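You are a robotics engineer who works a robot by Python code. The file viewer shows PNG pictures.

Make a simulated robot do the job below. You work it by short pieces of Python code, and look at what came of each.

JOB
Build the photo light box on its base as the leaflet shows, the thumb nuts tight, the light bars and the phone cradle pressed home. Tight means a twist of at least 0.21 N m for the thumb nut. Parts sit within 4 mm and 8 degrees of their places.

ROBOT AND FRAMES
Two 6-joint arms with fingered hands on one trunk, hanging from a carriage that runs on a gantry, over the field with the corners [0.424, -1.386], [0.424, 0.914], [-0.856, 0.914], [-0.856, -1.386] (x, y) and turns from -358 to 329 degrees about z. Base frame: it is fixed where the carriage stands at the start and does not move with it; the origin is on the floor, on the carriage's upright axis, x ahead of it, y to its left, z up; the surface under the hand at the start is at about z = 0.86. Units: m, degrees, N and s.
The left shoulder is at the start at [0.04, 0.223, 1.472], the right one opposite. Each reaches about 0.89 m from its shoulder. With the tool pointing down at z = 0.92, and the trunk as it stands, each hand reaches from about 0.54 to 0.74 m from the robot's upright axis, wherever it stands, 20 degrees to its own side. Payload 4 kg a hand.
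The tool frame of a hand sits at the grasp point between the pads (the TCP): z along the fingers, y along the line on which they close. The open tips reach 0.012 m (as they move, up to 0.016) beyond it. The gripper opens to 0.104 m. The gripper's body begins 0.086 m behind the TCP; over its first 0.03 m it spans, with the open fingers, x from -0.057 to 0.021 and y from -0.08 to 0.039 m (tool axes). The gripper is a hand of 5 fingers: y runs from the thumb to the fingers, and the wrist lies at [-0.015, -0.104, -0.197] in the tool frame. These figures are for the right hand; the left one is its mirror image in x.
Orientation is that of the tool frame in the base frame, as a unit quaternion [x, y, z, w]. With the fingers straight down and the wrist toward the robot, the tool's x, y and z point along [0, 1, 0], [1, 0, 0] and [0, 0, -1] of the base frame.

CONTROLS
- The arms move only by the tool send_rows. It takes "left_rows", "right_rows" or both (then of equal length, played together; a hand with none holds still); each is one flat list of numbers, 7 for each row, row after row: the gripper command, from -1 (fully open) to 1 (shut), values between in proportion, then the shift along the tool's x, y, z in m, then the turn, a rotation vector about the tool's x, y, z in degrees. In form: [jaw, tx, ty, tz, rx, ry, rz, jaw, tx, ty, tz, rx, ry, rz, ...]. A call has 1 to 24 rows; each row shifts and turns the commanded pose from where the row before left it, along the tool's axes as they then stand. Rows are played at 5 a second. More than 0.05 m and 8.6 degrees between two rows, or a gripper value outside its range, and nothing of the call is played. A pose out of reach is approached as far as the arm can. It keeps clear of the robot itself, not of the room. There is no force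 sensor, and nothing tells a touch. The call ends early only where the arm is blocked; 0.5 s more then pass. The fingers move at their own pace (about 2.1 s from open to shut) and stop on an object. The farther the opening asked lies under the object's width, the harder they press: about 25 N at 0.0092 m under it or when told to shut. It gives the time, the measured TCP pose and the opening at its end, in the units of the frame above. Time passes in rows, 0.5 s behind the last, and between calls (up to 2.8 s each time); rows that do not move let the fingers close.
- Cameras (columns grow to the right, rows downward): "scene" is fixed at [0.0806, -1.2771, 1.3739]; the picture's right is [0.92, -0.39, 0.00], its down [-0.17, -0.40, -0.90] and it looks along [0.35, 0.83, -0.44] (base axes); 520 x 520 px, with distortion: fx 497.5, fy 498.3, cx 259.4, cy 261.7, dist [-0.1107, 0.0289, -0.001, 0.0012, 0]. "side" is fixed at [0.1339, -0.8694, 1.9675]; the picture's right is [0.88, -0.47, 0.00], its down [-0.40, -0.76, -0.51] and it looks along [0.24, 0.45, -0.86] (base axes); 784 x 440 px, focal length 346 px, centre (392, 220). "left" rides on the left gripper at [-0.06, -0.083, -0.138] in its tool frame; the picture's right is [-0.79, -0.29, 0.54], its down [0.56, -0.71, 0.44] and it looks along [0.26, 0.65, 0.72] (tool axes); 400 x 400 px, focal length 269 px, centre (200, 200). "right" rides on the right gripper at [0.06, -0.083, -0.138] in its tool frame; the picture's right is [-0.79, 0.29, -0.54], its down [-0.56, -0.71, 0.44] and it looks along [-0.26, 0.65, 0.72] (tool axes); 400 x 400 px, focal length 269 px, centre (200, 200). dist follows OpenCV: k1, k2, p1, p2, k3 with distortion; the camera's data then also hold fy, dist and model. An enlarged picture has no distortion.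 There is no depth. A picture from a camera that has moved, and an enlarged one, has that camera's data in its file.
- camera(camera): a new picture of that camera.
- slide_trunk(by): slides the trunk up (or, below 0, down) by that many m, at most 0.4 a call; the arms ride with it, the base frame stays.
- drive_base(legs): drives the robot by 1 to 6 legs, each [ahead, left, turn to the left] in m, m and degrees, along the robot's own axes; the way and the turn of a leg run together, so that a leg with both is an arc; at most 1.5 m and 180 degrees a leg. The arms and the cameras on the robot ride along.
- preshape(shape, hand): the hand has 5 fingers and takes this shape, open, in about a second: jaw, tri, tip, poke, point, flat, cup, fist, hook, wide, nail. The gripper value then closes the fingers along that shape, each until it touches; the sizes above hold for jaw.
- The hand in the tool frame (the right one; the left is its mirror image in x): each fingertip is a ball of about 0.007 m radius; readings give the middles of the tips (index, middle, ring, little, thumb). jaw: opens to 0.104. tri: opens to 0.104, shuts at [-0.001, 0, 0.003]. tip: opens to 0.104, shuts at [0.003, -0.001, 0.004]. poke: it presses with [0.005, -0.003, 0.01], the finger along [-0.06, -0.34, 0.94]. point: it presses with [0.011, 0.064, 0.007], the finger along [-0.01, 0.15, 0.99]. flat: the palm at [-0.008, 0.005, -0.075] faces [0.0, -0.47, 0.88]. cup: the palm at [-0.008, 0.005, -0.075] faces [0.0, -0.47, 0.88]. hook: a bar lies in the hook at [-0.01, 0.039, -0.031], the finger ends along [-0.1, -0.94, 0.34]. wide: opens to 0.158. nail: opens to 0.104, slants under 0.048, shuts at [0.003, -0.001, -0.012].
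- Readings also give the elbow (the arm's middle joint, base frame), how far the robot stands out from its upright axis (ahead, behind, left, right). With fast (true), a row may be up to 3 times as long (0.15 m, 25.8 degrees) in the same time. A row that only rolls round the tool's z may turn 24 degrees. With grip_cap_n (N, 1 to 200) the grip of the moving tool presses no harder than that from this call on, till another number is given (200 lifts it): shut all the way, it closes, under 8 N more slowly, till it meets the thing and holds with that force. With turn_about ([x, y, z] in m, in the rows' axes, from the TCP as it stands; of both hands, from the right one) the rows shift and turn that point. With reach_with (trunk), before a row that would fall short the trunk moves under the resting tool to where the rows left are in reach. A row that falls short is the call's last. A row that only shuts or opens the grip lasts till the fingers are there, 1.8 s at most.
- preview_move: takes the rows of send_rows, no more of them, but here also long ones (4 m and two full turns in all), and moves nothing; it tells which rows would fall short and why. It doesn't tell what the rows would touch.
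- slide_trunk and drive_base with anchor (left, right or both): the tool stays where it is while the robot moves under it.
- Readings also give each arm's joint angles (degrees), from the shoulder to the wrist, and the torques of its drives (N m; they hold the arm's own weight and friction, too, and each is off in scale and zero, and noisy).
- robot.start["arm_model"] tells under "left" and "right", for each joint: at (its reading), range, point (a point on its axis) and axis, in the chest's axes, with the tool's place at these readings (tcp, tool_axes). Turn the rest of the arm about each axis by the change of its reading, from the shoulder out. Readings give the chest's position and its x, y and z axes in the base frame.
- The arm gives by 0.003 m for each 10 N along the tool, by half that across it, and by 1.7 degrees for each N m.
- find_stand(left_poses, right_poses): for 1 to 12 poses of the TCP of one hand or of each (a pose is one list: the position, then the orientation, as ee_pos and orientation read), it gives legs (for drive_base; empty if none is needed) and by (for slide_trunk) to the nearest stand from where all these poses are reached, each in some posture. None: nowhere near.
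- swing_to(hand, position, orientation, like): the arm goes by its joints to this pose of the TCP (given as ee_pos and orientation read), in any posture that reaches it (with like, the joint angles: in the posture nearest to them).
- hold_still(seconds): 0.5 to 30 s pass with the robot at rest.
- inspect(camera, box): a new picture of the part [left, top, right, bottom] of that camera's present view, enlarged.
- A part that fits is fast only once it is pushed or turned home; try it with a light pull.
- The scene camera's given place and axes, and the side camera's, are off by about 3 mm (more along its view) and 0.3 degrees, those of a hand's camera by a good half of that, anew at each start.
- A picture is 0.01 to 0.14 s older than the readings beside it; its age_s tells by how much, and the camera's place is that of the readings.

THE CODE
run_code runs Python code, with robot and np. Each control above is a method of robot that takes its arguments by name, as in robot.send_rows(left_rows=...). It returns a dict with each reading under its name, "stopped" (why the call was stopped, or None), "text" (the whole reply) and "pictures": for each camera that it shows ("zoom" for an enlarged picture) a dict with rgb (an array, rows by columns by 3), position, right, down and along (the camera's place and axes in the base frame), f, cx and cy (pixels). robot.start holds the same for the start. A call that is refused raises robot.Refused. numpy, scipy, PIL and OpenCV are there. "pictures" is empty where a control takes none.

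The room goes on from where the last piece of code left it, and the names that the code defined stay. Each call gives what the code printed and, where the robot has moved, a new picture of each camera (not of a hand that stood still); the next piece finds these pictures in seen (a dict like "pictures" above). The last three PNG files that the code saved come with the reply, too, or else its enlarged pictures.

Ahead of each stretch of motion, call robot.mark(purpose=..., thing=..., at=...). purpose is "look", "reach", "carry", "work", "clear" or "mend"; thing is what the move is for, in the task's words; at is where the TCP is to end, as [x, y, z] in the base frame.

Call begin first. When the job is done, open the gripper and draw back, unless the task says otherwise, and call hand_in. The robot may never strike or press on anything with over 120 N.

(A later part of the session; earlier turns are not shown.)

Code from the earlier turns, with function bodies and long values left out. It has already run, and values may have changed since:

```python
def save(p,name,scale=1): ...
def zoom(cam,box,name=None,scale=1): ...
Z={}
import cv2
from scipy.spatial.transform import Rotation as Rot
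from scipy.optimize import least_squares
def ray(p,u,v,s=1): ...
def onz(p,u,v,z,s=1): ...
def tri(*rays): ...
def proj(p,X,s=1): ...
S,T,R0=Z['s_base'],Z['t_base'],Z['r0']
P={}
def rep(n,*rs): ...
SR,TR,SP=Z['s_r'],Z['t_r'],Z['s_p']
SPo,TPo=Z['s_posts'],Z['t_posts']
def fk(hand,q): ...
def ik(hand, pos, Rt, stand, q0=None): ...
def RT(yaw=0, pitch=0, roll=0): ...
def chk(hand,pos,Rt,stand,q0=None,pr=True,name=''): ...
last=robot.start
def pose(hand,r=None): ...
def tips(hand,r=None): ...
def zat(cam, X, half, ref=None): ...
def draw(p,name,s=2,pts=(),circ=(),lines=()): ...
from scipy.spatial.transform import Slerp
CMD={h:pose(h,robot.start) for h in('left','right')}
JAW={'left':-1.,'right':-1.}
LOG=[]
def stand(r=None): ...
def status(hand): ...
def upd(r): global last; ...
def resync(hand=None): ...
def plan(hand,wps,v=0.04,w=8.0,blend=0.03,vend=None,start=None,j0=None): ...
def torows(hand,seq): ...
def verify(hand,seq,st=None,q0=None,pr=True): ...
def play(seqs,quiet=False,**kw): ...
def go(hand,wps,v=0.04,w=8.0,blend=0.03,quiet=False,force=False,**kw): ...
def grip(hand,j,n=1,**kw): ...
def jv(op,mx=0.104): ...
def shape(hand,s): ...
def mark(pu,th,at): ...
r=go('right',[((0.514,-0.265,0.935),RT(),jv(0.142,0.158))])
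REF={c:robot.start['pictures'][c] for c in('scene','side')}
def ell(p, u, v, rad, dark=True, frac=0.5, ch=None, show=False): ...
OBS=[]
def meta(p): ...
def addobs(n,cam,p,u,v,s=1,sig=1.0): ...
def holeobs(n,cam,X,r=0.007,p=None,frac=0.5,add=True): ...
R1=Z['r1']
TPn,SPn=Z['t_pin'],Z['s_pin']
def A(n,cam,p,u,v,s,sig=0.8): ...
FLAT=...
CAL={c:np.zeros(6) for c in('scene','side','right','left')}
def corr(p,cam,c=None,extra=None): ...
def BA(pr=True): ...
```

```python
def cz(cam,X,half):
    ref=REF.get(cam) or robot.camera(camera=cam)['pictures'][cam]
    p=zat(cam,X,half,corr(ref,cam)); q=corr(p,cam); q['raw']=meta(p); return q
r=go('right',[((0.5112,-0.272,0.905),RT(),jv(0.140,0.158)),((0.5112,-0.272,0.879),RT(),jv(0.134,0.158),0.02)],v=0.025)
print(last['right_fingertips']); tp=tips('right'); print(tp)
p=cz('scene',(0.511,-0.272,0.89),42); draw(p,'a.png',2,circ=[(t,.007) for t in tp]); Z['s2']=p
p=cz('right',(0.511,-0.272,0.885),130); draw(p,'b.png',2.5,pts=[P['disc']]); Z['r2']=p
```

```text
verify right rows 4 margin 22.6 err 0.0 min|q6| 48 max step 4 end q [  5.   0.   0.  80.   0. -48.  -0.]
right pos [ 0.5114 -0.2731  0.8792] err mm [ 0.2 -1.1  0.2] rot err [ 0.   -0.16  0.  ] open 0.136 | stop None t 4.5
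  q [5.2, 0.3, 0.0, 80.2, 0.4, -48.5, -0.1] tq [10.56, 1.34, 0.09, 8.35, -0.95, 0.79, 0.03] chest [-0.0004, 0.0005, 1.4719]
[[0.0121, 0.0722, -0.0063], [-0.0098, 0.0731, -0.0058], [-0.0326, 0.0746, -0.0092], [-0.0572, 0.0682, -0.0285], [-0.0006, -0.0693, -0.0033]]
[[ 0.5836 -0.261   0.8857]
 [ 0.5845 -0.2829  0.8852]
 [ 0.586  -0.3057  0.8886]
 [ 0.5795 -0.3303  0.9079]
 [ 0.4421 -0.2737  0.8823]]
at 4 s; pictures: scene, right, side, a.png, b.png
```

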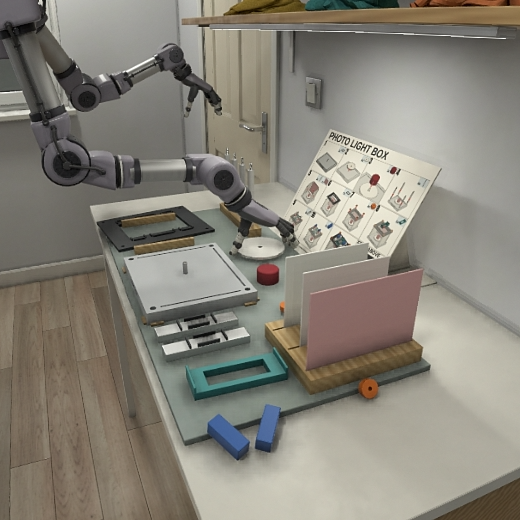

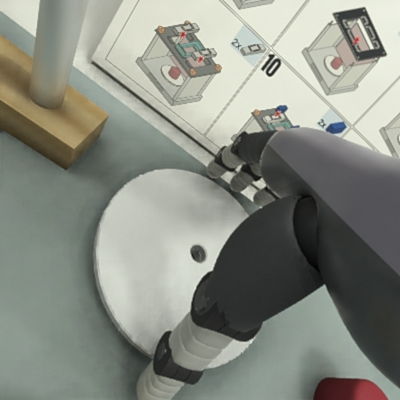

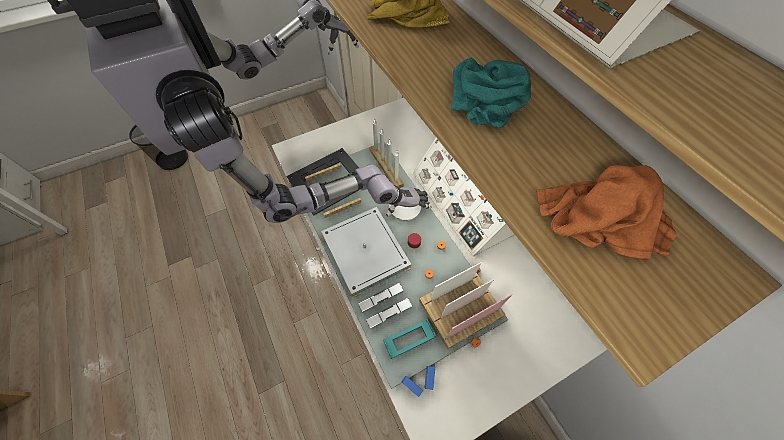

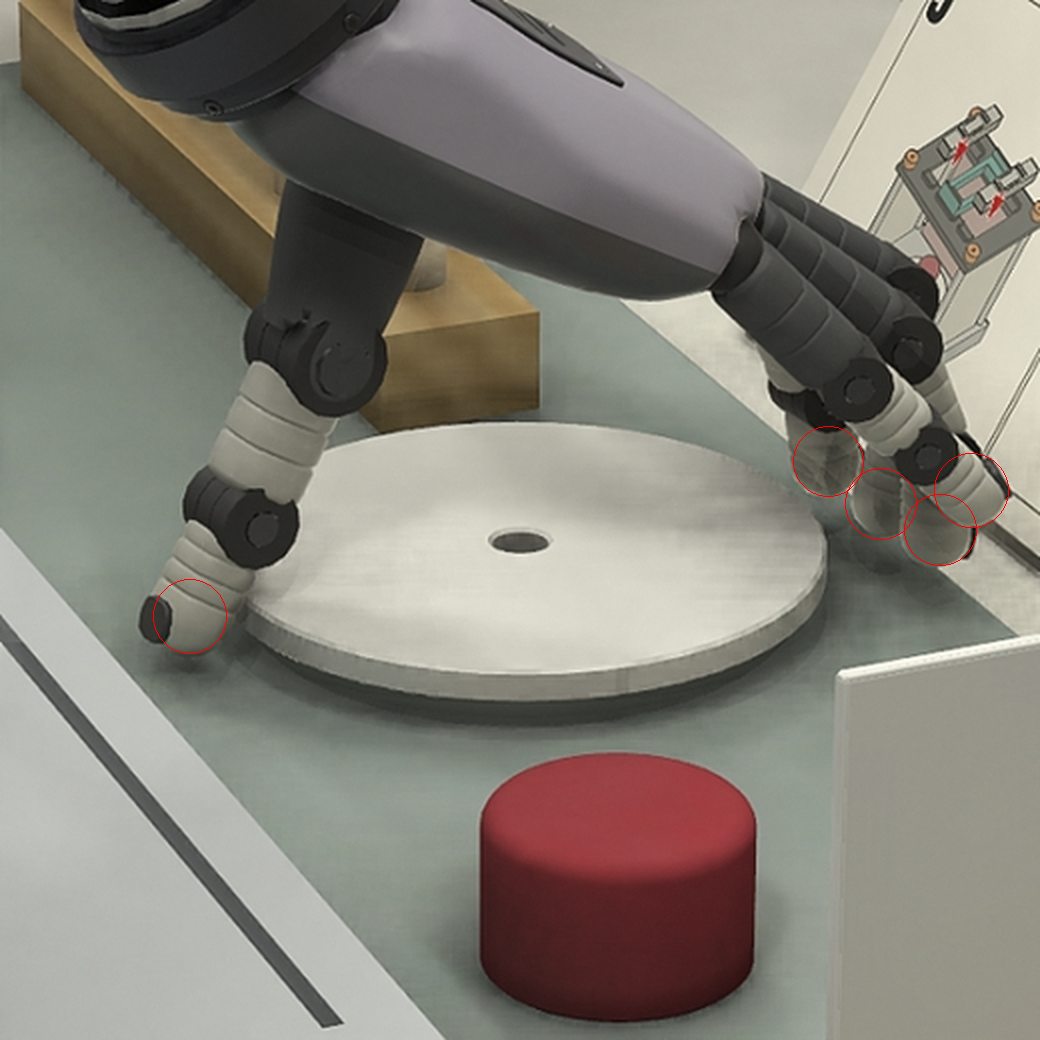

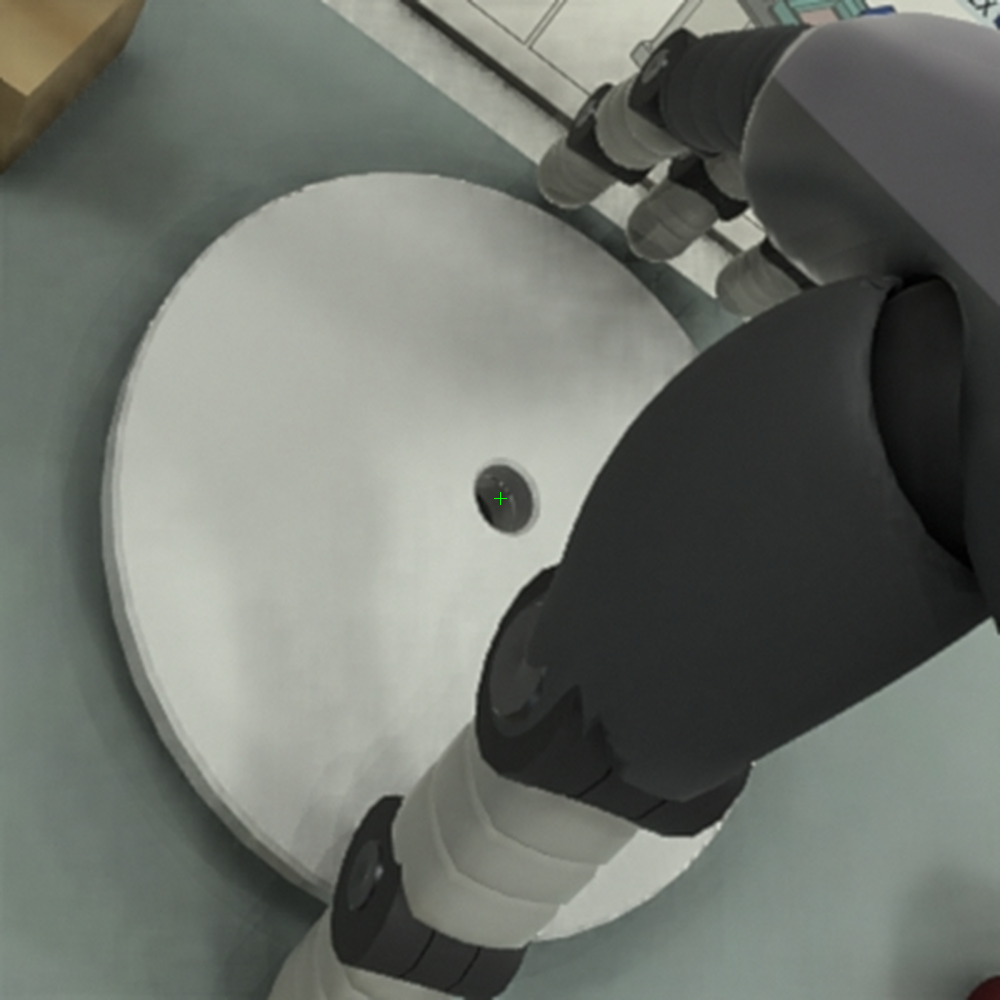

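```python
A('disc','right',Z['r2']['raw'],507,496.5,2.5,1.0)
grip('right',jv(0.112,0.158),2); print(last['right_fingertips'])
mark('carry','turntable disc',[0.3024,-0.362,0.906])
go('right',[((0.5112,-0.272,0.905),)],v=0.012); print(last['right_fingertips'])
tp=tips('right')
p=cz('scene',(0.511,-0.272,0.91),42); draw(p,'a.png',2,circ=[(t,.007) for t in tp]); Z['s2']=p
p=cz('right',(0.511,-0.272,0.911),130); draw(p,'b.png',2.5,pts=[P['disc']+[0,0,0.026]]); Z['r2']=p
```

```text
right pos [ 0.5111 -0.2731  0.8793] err mm [-0.1 -1.1  0.3] rot err [ 0.   -0.16  0.  ] open 0.121 | stop None t 5.6
  q [5.2, 0.3, 0.0, 80.3, 0.4, -48.5, -0.1] tq [10.59, 1.06, 0.22, 8.16, -0.82, 0.72, 0.0] chest [-0.0004, 0.0005, 1.4719]
[[0.0119, 0.0657, -0.0034], [-0.0101, 0.0662, -0.0011], [-0.0327, 0.0651, -0.0024], [-0.0561, 0.0602, -0.022], [-0.0007, -0.0619, 0.0007]]
verify right rows 4 margin 23.3 err 0.0 min|q6| 49 max step 2 end q [  5.   0.   0.  86.   0. -53.  -0.]
right pos [ 0.5122 -0.2737  0.9072] err mm [ 1.  -1.7  2.2] rot err [ 0.   -0.16 -0.  ] open 0.1166 | stop None t 6.9
  q [4.6, 0.4, 0.0, 86.0, 0.4, -53.5, -0.1] tq [10.93, 1.28, 0.28, 8.64, -0.92, 0.78, -0.01] chest [-0.0004, 0.0005, 1.4719]
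[[0.011, 0.0666, -0.0014], [-0.01, 0.0648, 0.0013], [-0.0311, 0.0605, 0.0005], [-0.0547, 0.0559, -0.0193], [-0.0003, -0.0605, 0.0006]]
at 7 s; pictures: scene, right, side, a.png, b.png
```

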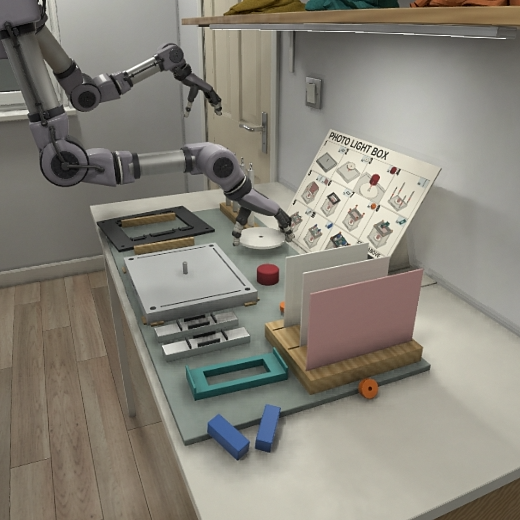

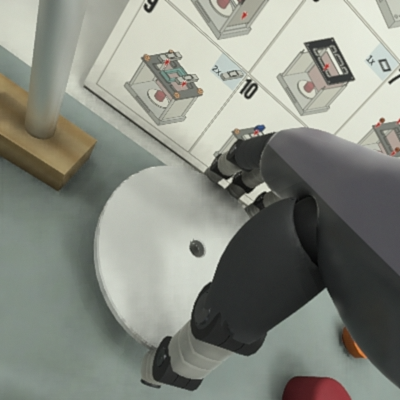

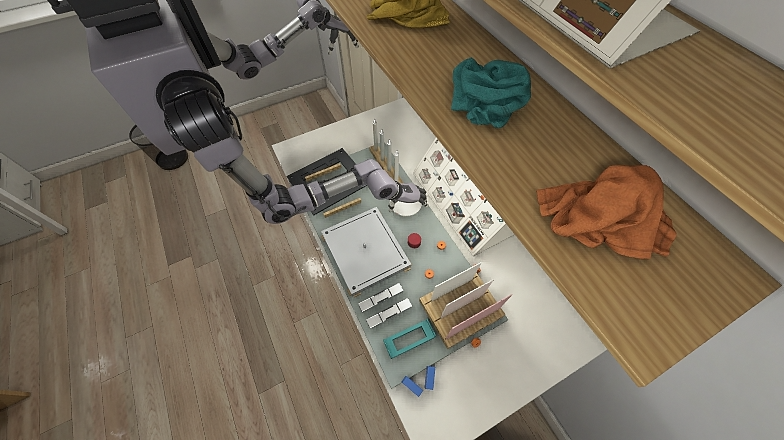

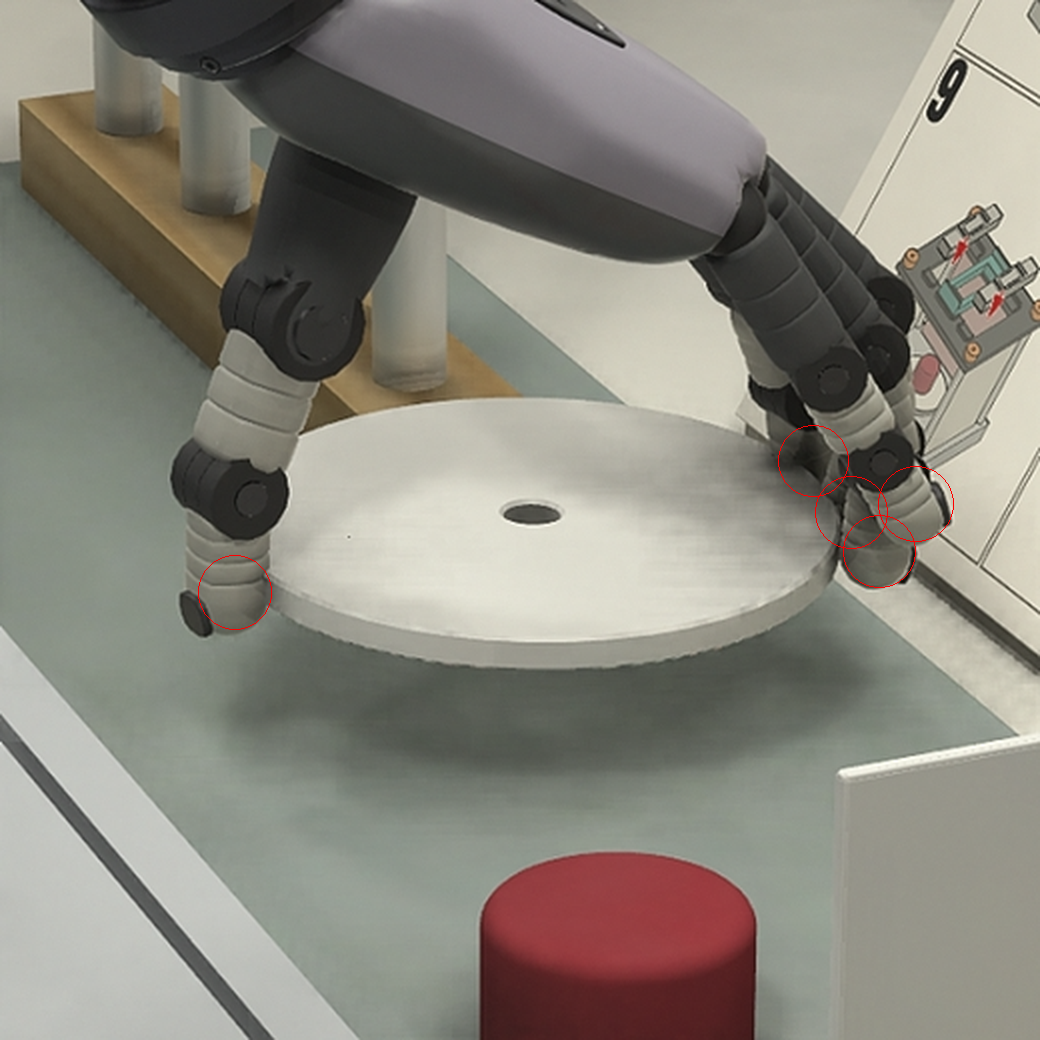

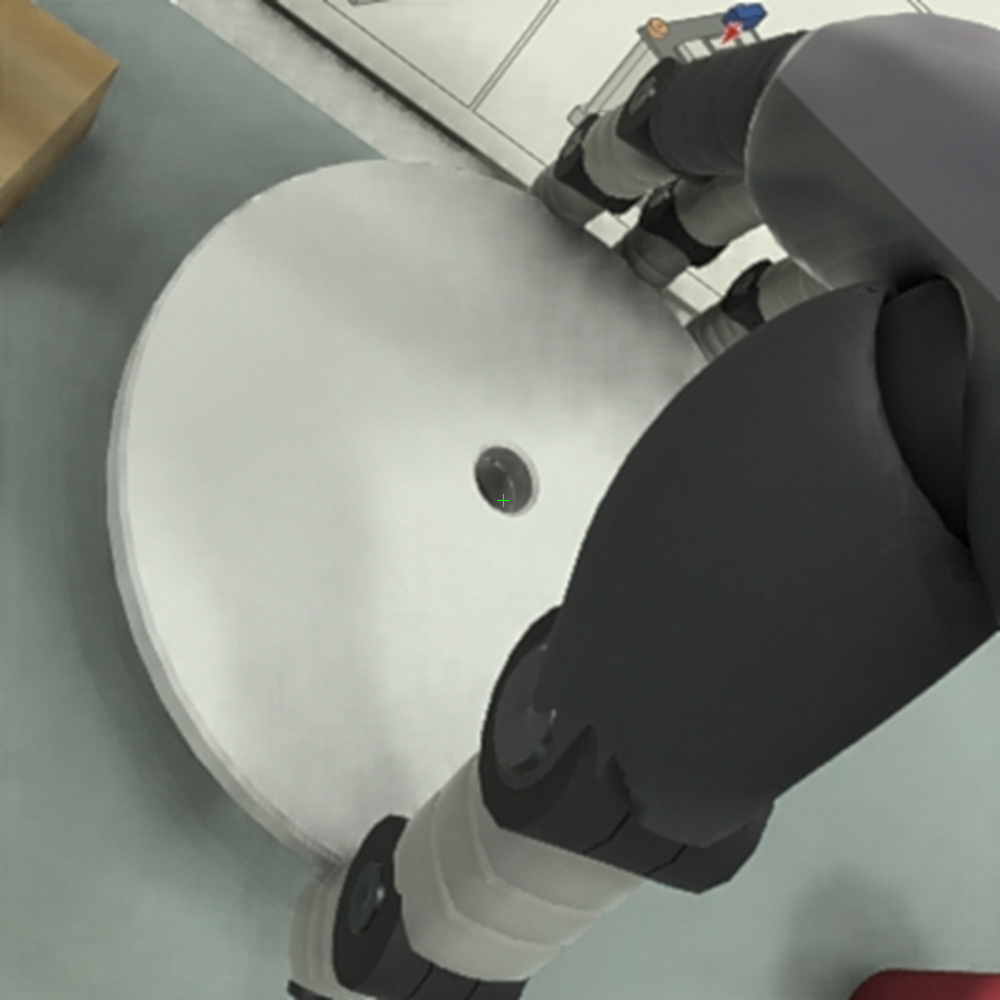

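```python
X,e=tri(ray(Z['s2'],532,512,2),ray(Z['r2'],507,479,2.5)); print(X,e, X-pose('right')[0], X-CMD['right'][0])
off=X-CMD['right'][0]
tgt=P['pin']+[0,0,0.015+0.008]-off
go('right',[((0.5112,-0.272,0.945),),(tgt+[0.02,0.008,0.005],),(tgt,)],v=0.035)
tp=tips('right')
p=cz('scene',P['pin'],42); draw(p,'a.png',2,pts=[P['pin'],P['pin']+[0,0,0.023]]); Z['s2']=p
p=cz('right',P['pin']+[0,0,0.023],130); draw(p,'b.png',2.5,pts=[P['pin'],P['pin']+[0,0,0.023]]); Z['r2']=p
p=cz('side',P['pin'],33); draw(p,'c.png',2,pts=[P['pin'],P['pin']+[0,0,0.023]]); Z['t2']=p
```

```text
[ 0.5144 -0.2713  0.9117] [0.0002, 0.0002] [0.0022 0.0024 0.0045] [0.0032 0.0007 0.0067]
verify right rows 9 margin 23.3 err 0.0 min|q6| 45 max step 7 end q [-36.  26.   0. 119.  10. -45.  17.]
right pos [ 0.2991 -0.3616  0.9401] err mm [-0.1  1.1  0.2] rot err [ 0.   -0.16 -0.  ] open 0.1156 | stop None t 9.2
  q [-35.6, 25.2, 0.0, 119.0, 10.4, -45.2, 16.9] tq [0.2, 5.36, 0.33, 7.58, -0.97, 0.74, -0.02] chest [-0.0004, 0.0005, 1.4719]
at 9 s; pictures: scene, right, side, a.png, b.png, c.png
```

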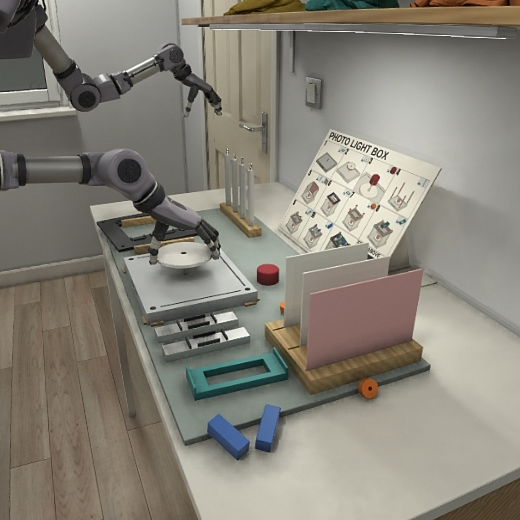

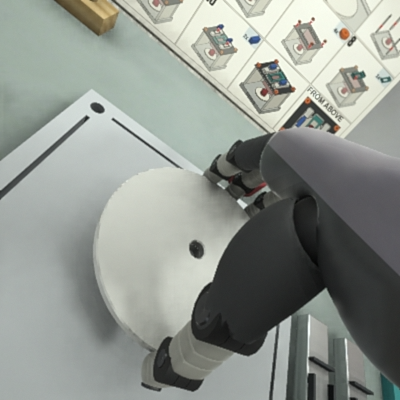

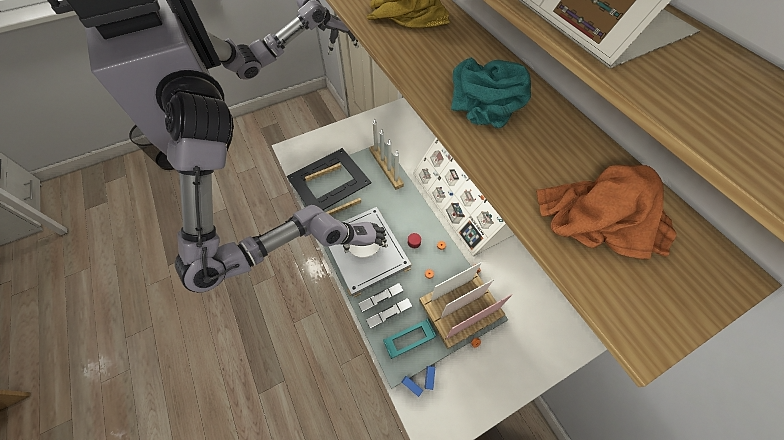

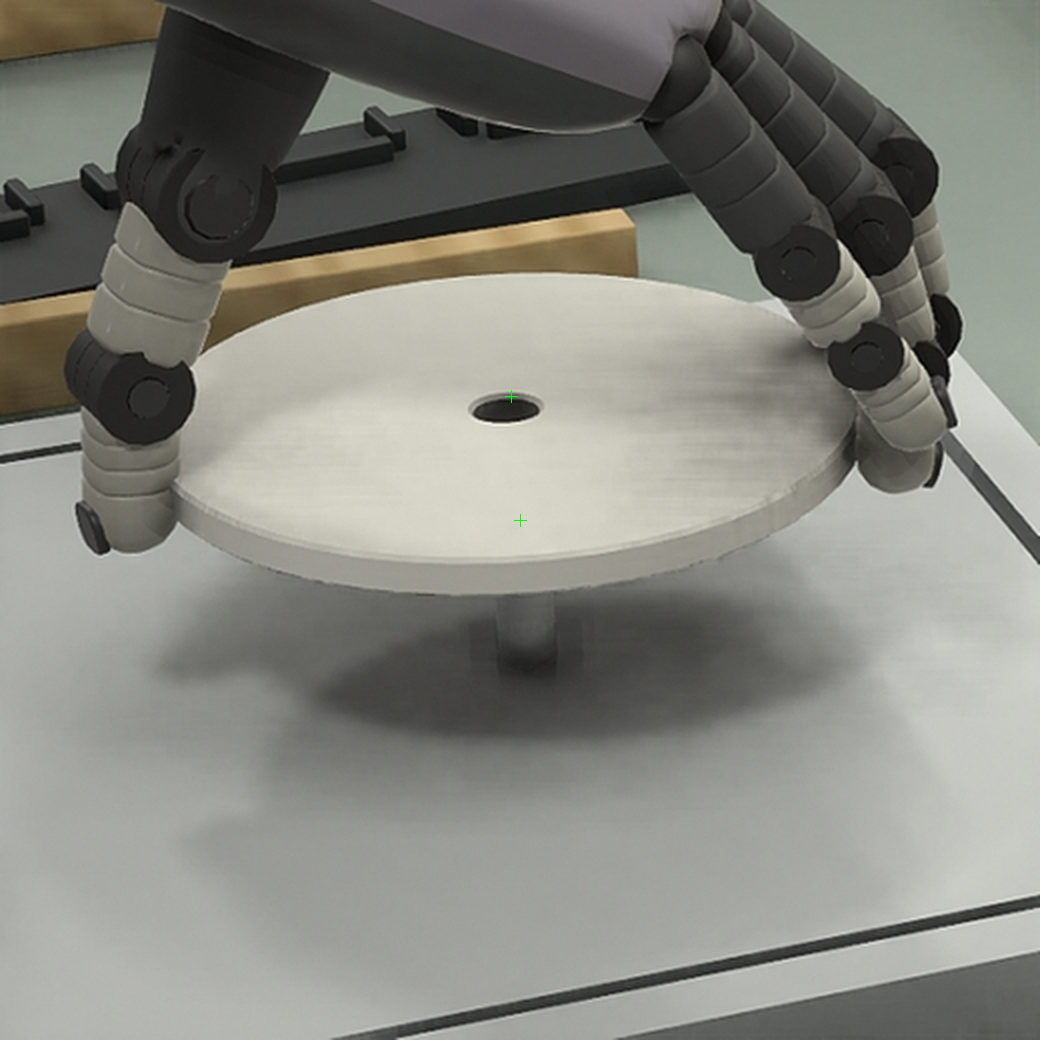

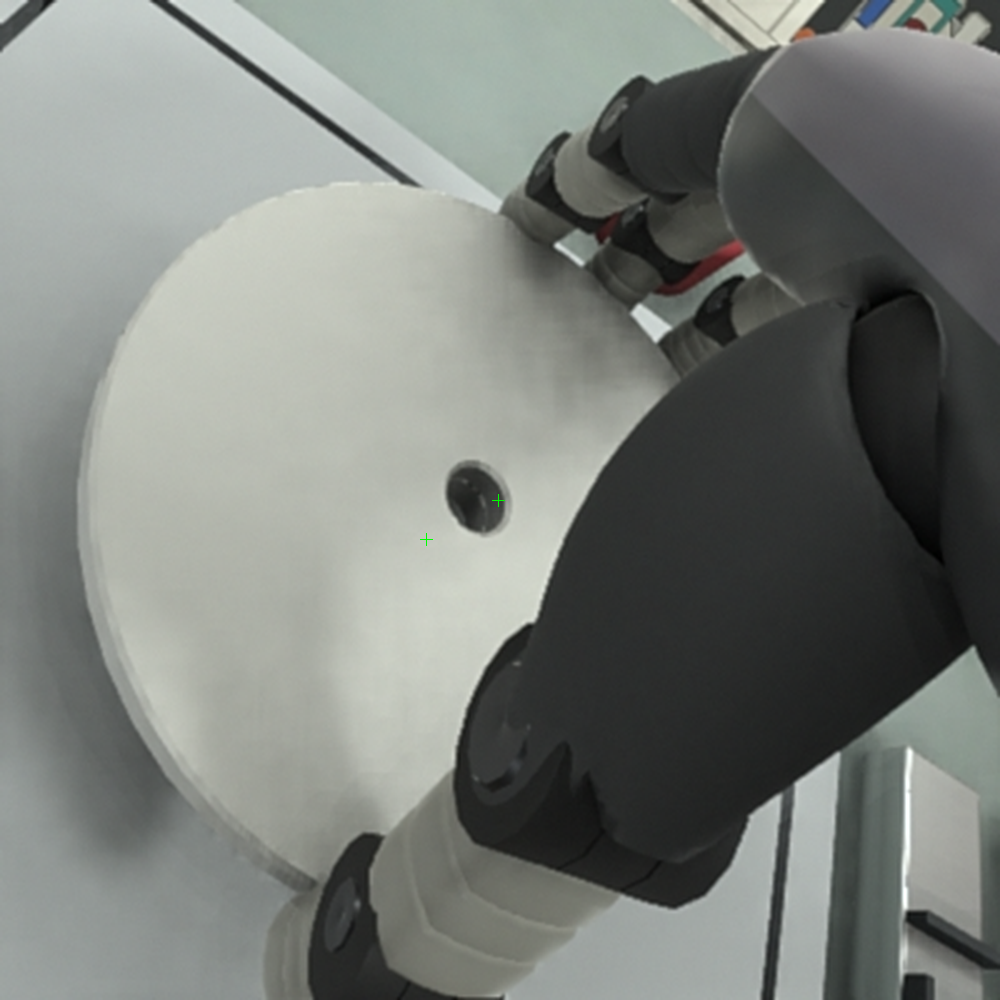

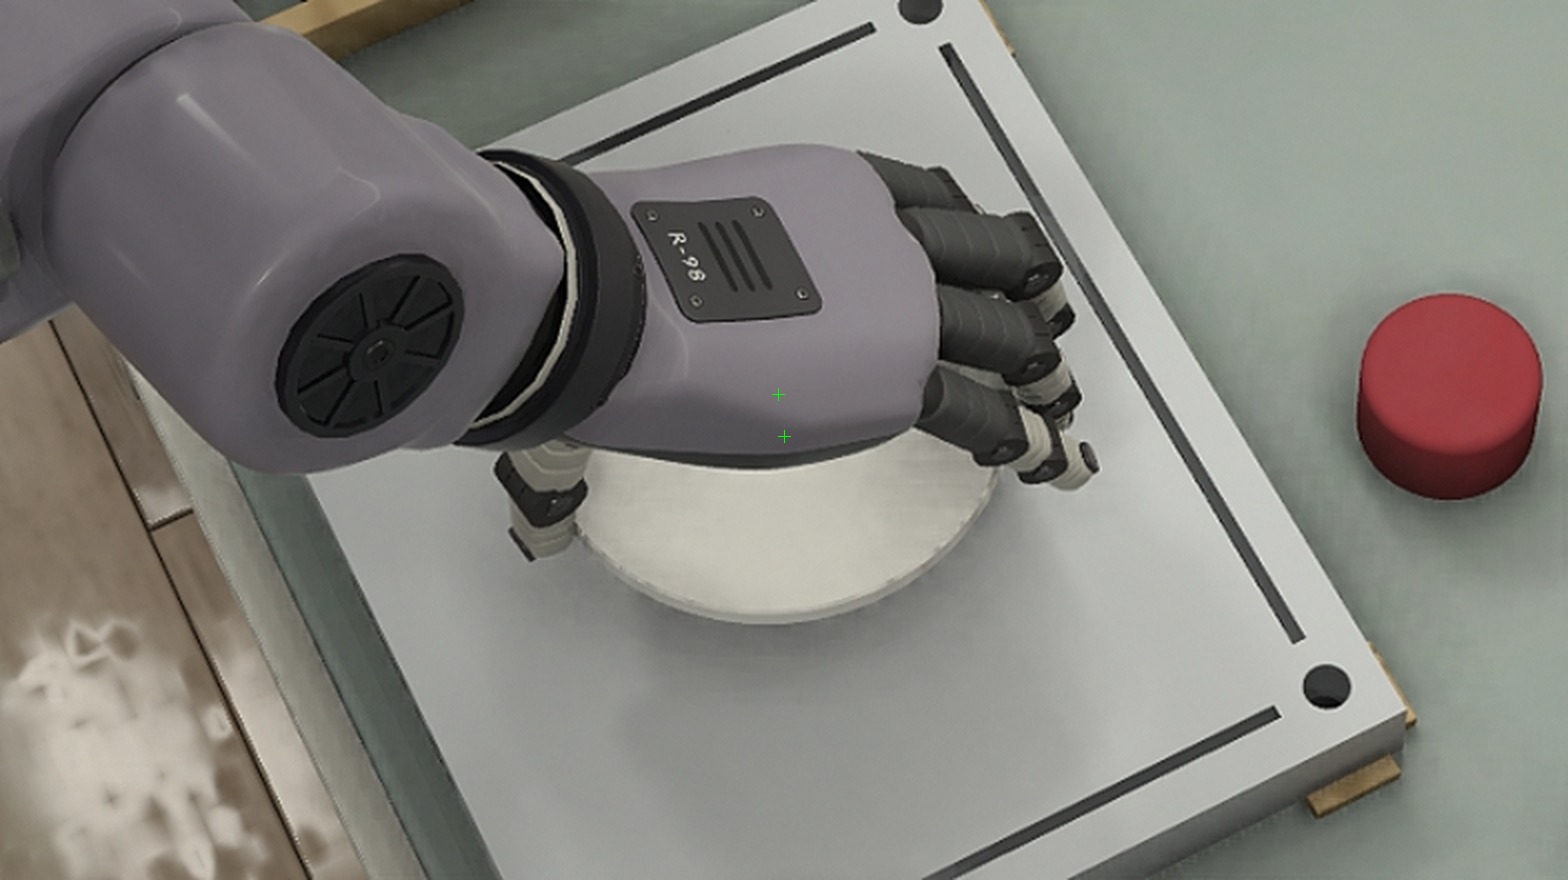

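```python
def hobs(n,cam,r=0.006,frac=0.5,sig=0.6,half=33):
    p=cz(cam,P[n],half); u,v=proj(p,P[n]); dep=(P[n]-p['position'])@p['along']
    e=ell(p,u,v,r*p['f']/dep*1.6+3,frac=frac)
    print(n,cam,np.round(e,1),'shift mm',np.round(np.array([e[0]-u,e[1]-v])*dep/p['f']*1e3,2),'dia mm',round(e[2]*dep/p['f']*1e3,1))
    addobs(n,cam,p['raw'],e[0],e[1],sig=sig*(3 if cam in('left','right') else 1)); return p,e
p,e=hobs('hBL','right',frac=0.4)
BA(['pin','hBL','hBR','hFL','hFR'])
s2=corr(Z['s2']['raw'],'scene'); r2=corr(Z['r2']['raw'],'right')
X,e=tri(ray(s2,506.5,407.5,2),ray(r2,479,497,2.5)); print(X,e,X-P['pin'],X-pose('right')[0])
# rim fit in the side picture
t2=corr(Z['t2']['raw'],'side')
pts=np.array([onz(t2,u,v,X[2],2) for u,v in[(600,541),(660,588),(720,607),(780,612),(850,599),(910,570),(960,522),(990,478)]])
print(np.linalg.norm(pts[:,:2]-X[:2],axis=1))
```

```text
hBL right [191.  194.   95.6  59.6] shift mm [-1.54 -1.22] dia mm 13.6
scene [-1.7  0.5 -2.7] [ 0.23  0.07 -0.09]
side [ 1.3 -0.6 -3.5] [-0.11  0.03 -0.13]
right [-0.4 -0.2  1.2] [ 0.01  0.01 -0.04]
left [-0.  0.  0.] [-0. -0. -0.]
big res []
hBL [ 0.3966 -0.2472  0.8982] [2.1 1.9 2.2]
hBR [ 0.3965 -0.4768  0.8983] [1.9 1.7 2.2]
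hFL [ 0.207  -0.2473  0.8983] [2.1 1.9 2.2]
hFR [ 0.2071 -0.4769  0.8983] [1.9 1.7 2.2]
pin [ 0.3021 -0.3613  0.9241] [2.  1.8 2.2]
[ 0.3018 -0.3592  0.9445] [0.0003, 0.0003] [-0.0003  0.0021  0.0204] [0.0027 0.0024 0.0044]
[0.058  0.0594 0.0596 0.0601 0.0602 0.0601 0.0592 0.0593]
at 9 s; pictures: 069_zoom.png
```

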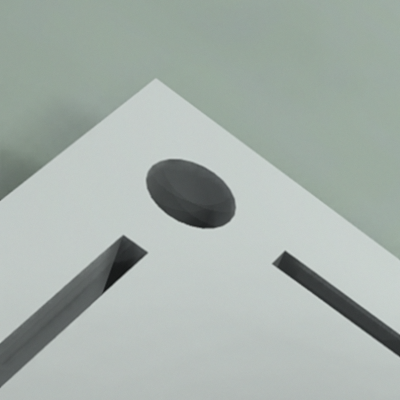

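```python
c=CMD['right'][0]+[0.0003,-0.0018,0]
go('right',[(c+[0,0,-0.003],),(c+[0,0,-0.017],)],v=0.006,blend=0.002)
p=cz('scene',P['pin'],42); draw(p,'a.png',2,pts=[P['pin']+[0,0,0.0034]]); Z['s2']=p
p=cz('right',P['pin'],50); draw(p,'b.png',2,pts=[P['pin']]); Z['r2']=p
```

```text
verify right rows 4 margin 25.7 err 0.0 min|q6| 43 max step 1 end q [-34.  24.   0. 116.  11. -43.  15.]
right pos [ 0.299  -0.364   0.9238] err mm [-0.5  0.5  0.9] rot err [ 0.   -0.16 -0.  ] open 0.1166 | stop None t 10.5
  q [-34.5, 23.9, 0.0, 115.8, 10.9, -43.3, 14.9] tq [0.1, 5.44, 0.23, 7.26, -1.17, 0.89, -0.03] chest [-0.0004, 0.0005, 1.4719]
at 10 s; pictures: scene, right, side, a.png, b.png
```

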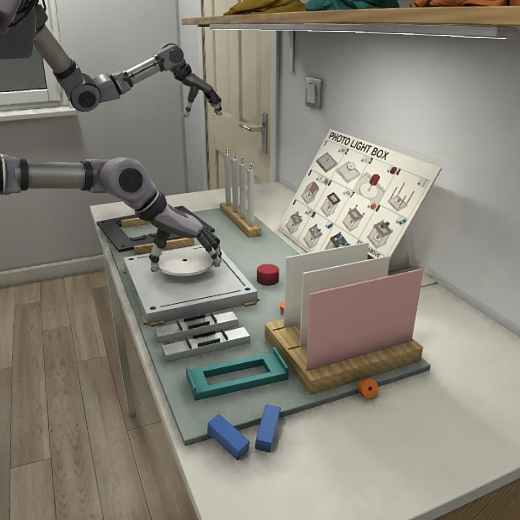

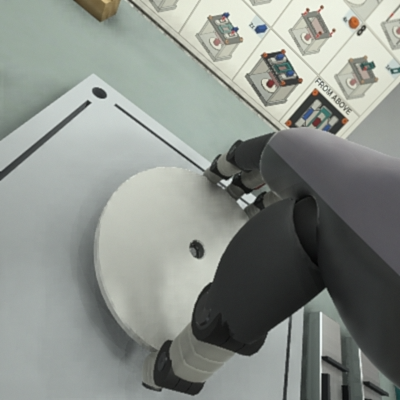

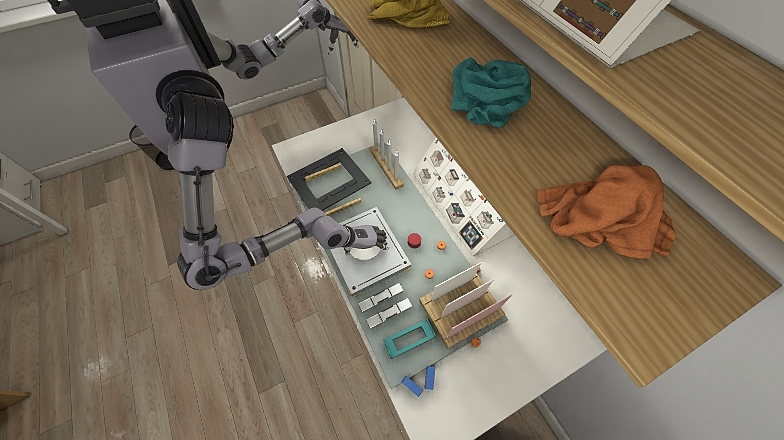

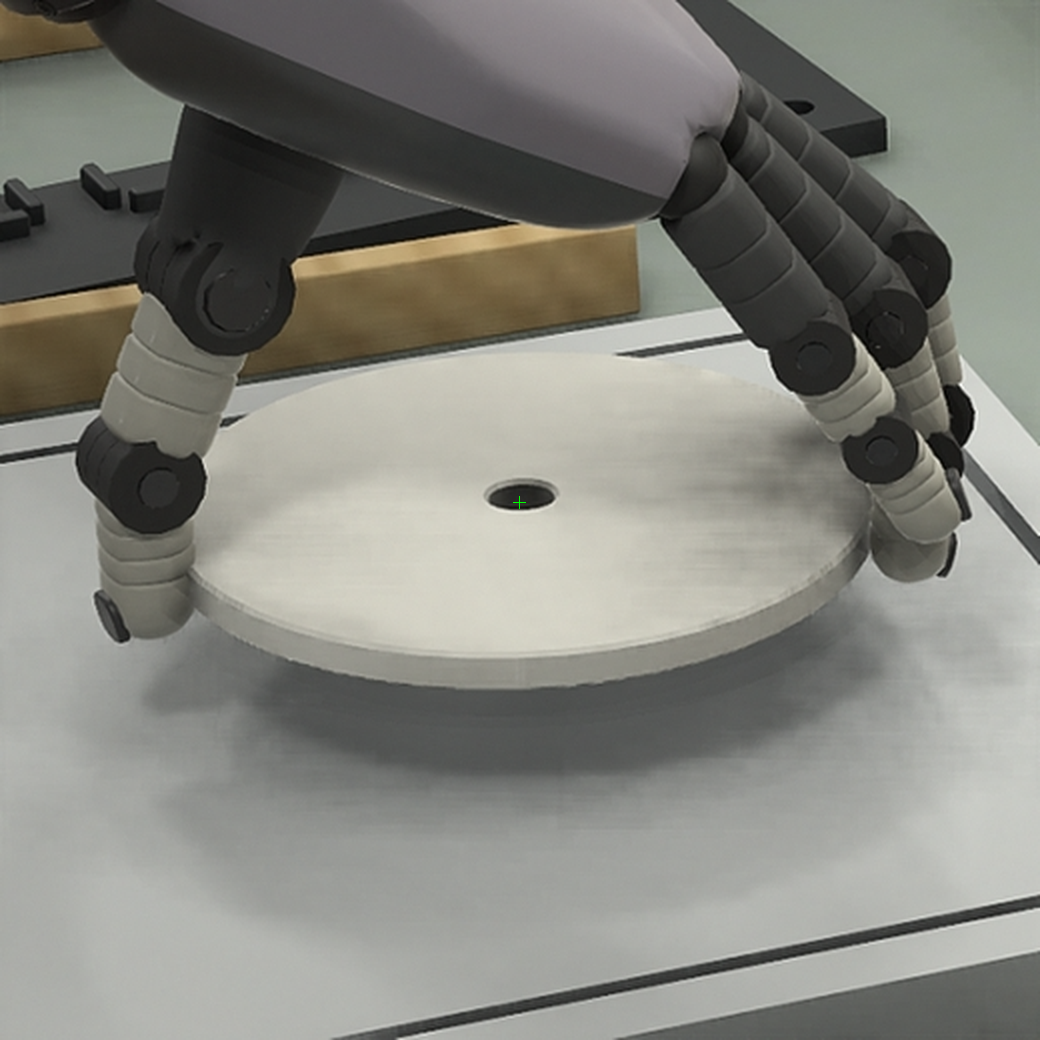

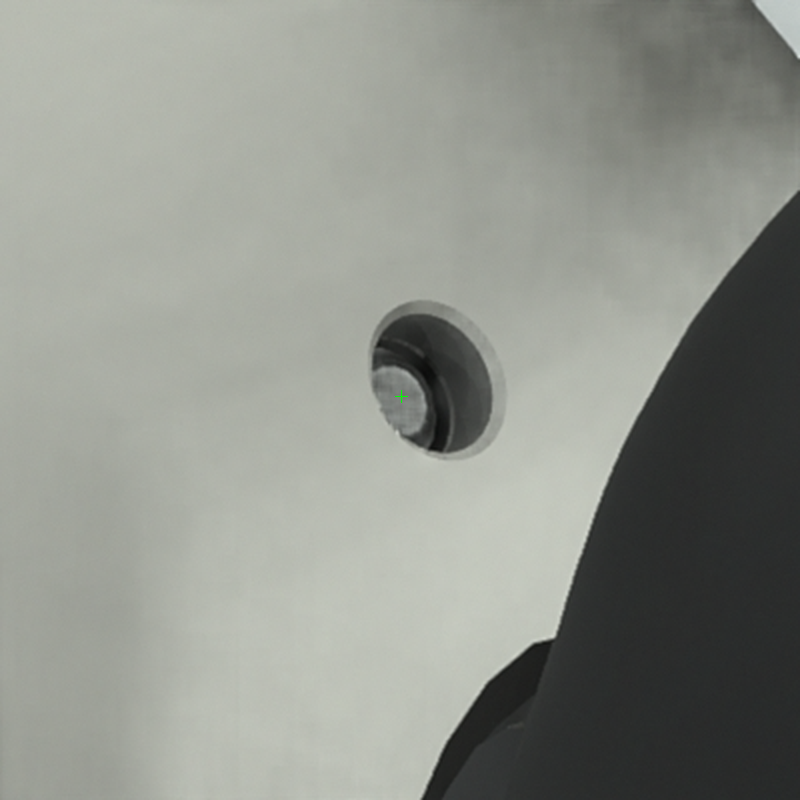

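```python
A('pin','right',Z['r2']['raw'],398,400,2,2.0)
c=CMD['right'][0]+[0,0,-0.015]
go('right',[(c,)],v=0.006,quiet=True)
mark('clear','turntable disc',c+[0,0,0.04])
grip('right',jv(0.138,0.158),2)
kn,e=tri(ray(corr(TPn,'side'),974.5,318,2),ray(corr(S,'scene'),906,497,2)); print('knob',kn,e)
mark('reach','red knob',[kn[0],kn[1],0.89])
go('right',[(c+[0,0,0.045],None,jv(0.14,0.158),0.025),((kn[0],kn[1],0.945),None,jv(0.104,0.158))])
shape('right','tri')
p=cz('scene',(0.38,-0.39,0.91),70); draw(p,'a.png',2,pts=[kn,P['pin']]); Z['s2']=p
p=cz('right',kn,110); draw(p,'b.png',2.5,pts=[kn],lines=[[kn+0.024*np.array([np.cos(a),np.sin(a),0]) for a in np.linspace(0,6.3,40)]]); Z['r2']=p
```

```text
right pos [ 0.3007 -0.3653  0.9097] err mm [ 1.2 -0.8  1.8] rot err [ 0.   -0.16 -0.  ] open 0.1381 | stop None t 13.2
  q [-33.5, 22.5, 0.0, 113.0, 11.1, -41.7, 12.9] tq [-0.22, 5.42, 0.2, 7.25, -0.96, 0.74, 0.02] chest [-0.0004, 0.0005, 1.4719]
knob [ 0.4681 -0.4152  0.9004] [0.0001, 0.0001]
verify right rows 7 margin 24.6 err 0.0 min|q6| 43 max step 8 end q [ -3.  25.   0.  96.  23. -55.   3.]
right pos [ 0.4681 -0.4165  0.9449] err mm [-0.  -1.3 -0.1] rot err [0.16 0.   0.16] open 0.1079 | stop None t 15.1
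  q [-3.6, 25.3, 0.0, 95.9, 23.5, -54.8, 3.0] tq [8.66, 7.97, 0.27, 7.64, -0.97, 0.75, 0.04] chest [-0.0005, 0.0005, 1.4719]
0.1034 [[0.0113, 0.0572, 0.0032], [-0.01, 0.0591, 0.0032], [-0.0261, -0.0074, -0.0528], [-0.0414, -0.0101, -0.0565], [-0.0001, -0.0592, 0.0018]]
at 16 s; pictures: scene, right, side, a.png, b.png
```

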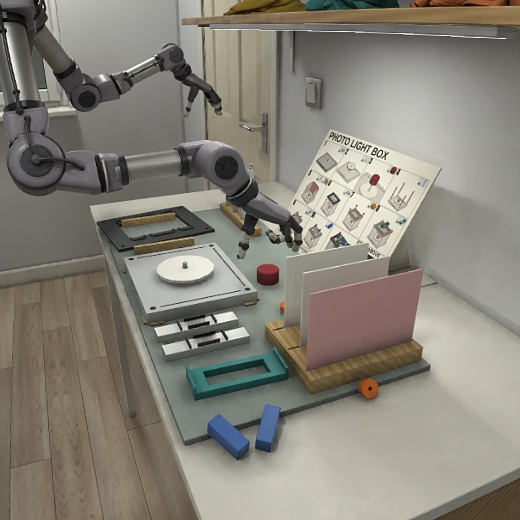

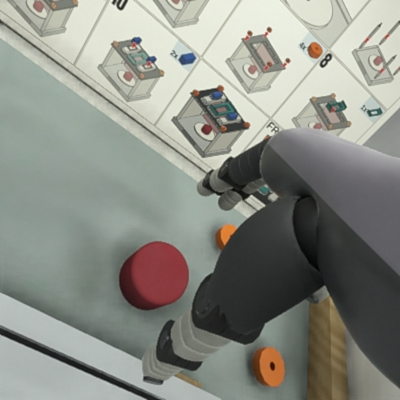

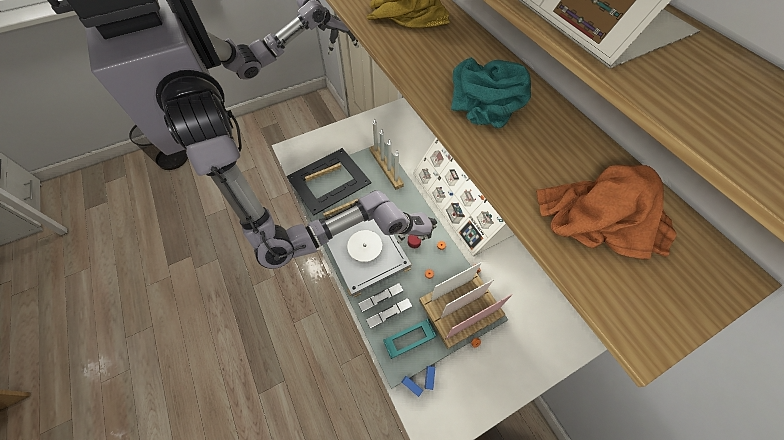

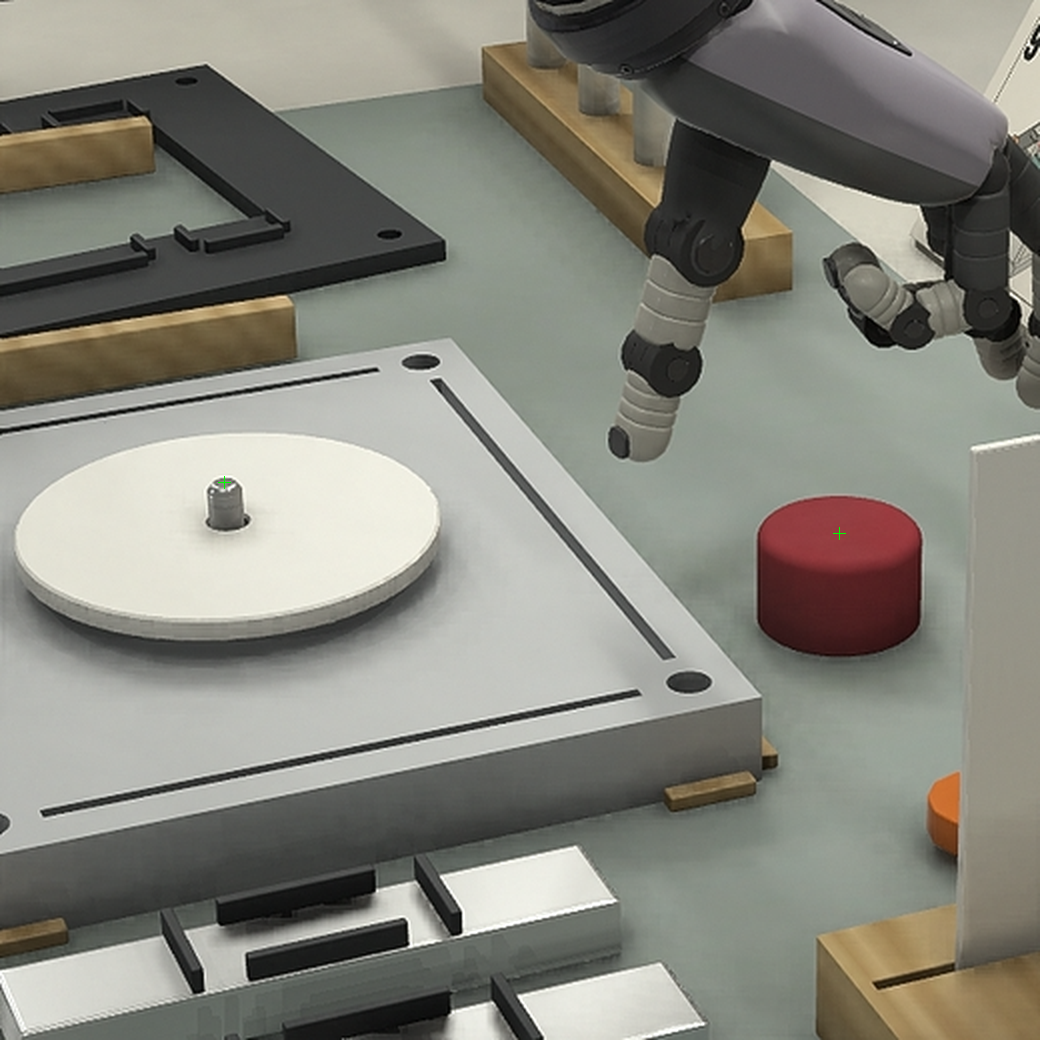

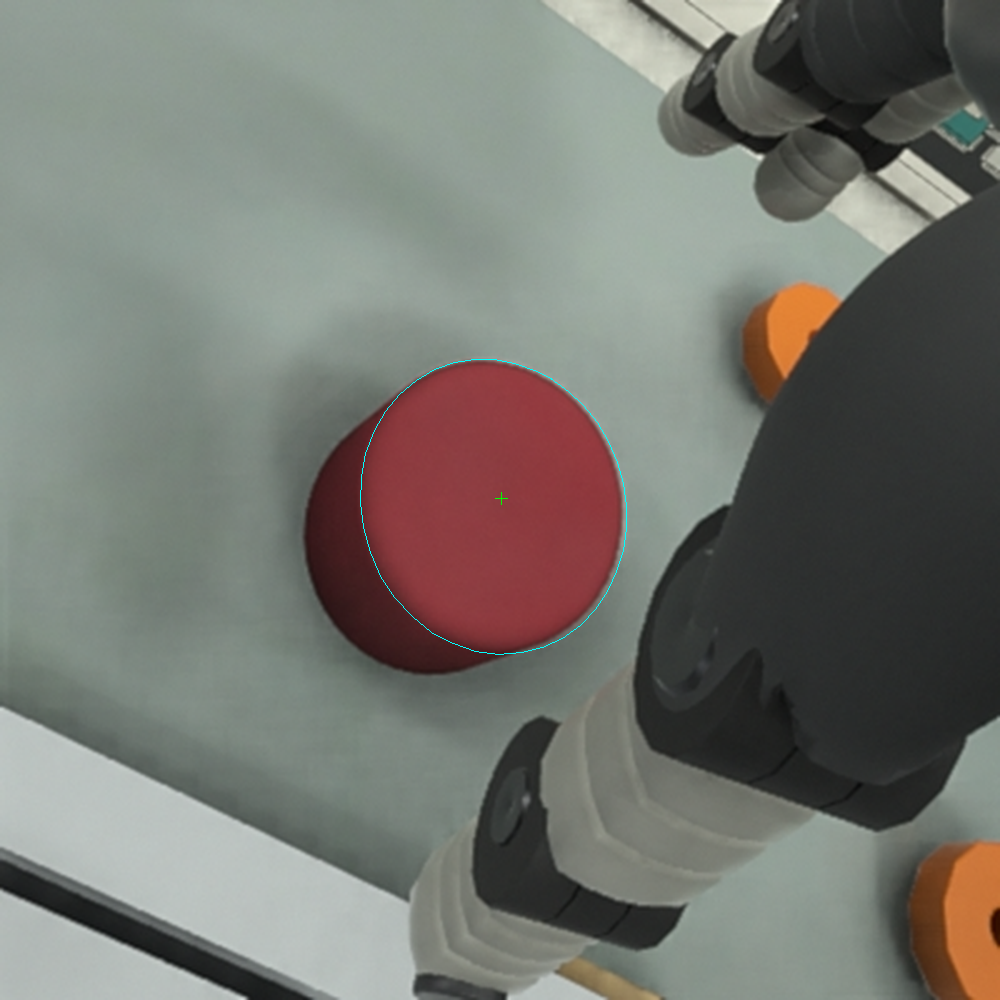

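```python
hobs('nut2','right',r=0.0032)
g=np.array([kn[0],kn[1]+0.0005,0.890])
go('right',[(g+[0,0,0.025],None,jv(0.070),0.008),(g,None,jv(0.062),0.012)],quiet=True)
grip('right',jv(0.039),3); print(last['right_fingertips'])
mark('carry','red knob',[0.302,-0.361,0.931])
dz=0.890-0.871
tgt=np.array([P['pin'][0],P['pin'][1],P['pin'][2]+0.008+dz])
go('right',[(g+[0,0,0.065],None,None,0.025),(tgt+[0.02,-0.005,0.004],),(tgt,)],v=0.035)
def circle(c,r,n=48,Rm=np.eye(3)): return [np.array(c)+Rm@(r*np.array([np.cos(a),np.sin(a),0])) for a in np.linspace(0,2*np.pi,n)]
kt=tgt+[0,0,0.9004-0.890]
p=cz('scene',P['pin'],42); draw(p,'a.png',2,pts=[P['pin']],lines=[circle(kt,.024),circle(kt-[0,0,.029],.024)]); Z['s2']=p
p=cz('right',kt,90); draw(p,'b.png',2.5,pts=[P['pin']],lines=[circle(kt,.024),circle(kt-[0,0,.029],.024)]); Z['r2']=p
hobs('hBL','right',frac=0.4)
```

```text
nut2 right [196.9 201.7  55.2  32.1] shift mm [-0.63 -0.17] dia mm 7.9
right pos [ 0.4666 -0.4162  0.8898] err mm [-1.5 -1.5 -0.2] rot err [ 0.   -0.16 -0.  ] open 0.0412 | stop None t 19.9
  q [-1.3, 21.3, 0.0, 84.8, 23.0, -46.9, -2.6] tq [8.66, 7.59, 0.17, 7.23, -0.81, 0.67, 0.02] chest [-0.0004, 0.0005, 1.4719]
[[0.0079, 0.0277, 0.0037], [-0.0108, 0.0268, 0.0042], [-0.0272, -0.0057, -0.0639], [-0.0427, -0.0095, -0.0696], [0.0002, -0.0309, 0.0029]]
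verify right rows 9 margin 23.2 err 0.0 min|q6| 47 max step 7 end q [-36.  26.   0. 121.  10. -47.  18.]
right pos [ 0.3024 -0.3624  0.9531] err mm [ 0.3 -1.1  2. ] rot err [ 0.   -0.16 -0.  ] open 0.0418 | stop None t 22.2
  q [-35.9, 26.8, 0.0, 121.0, 10.4, -46.7, 18.6] tq [0.11, 6.35, 0.2, 7.15, -0.96, 0.61, -0.03] chest [-0.0003, 0.0005, 1.4719]
hBL right [200.5 204.2  93.3  60.3] shift mm [-0.22  0.74] dia mm 13.6
at 22 s; pictures: scene, right, side, a.png, b.png
```

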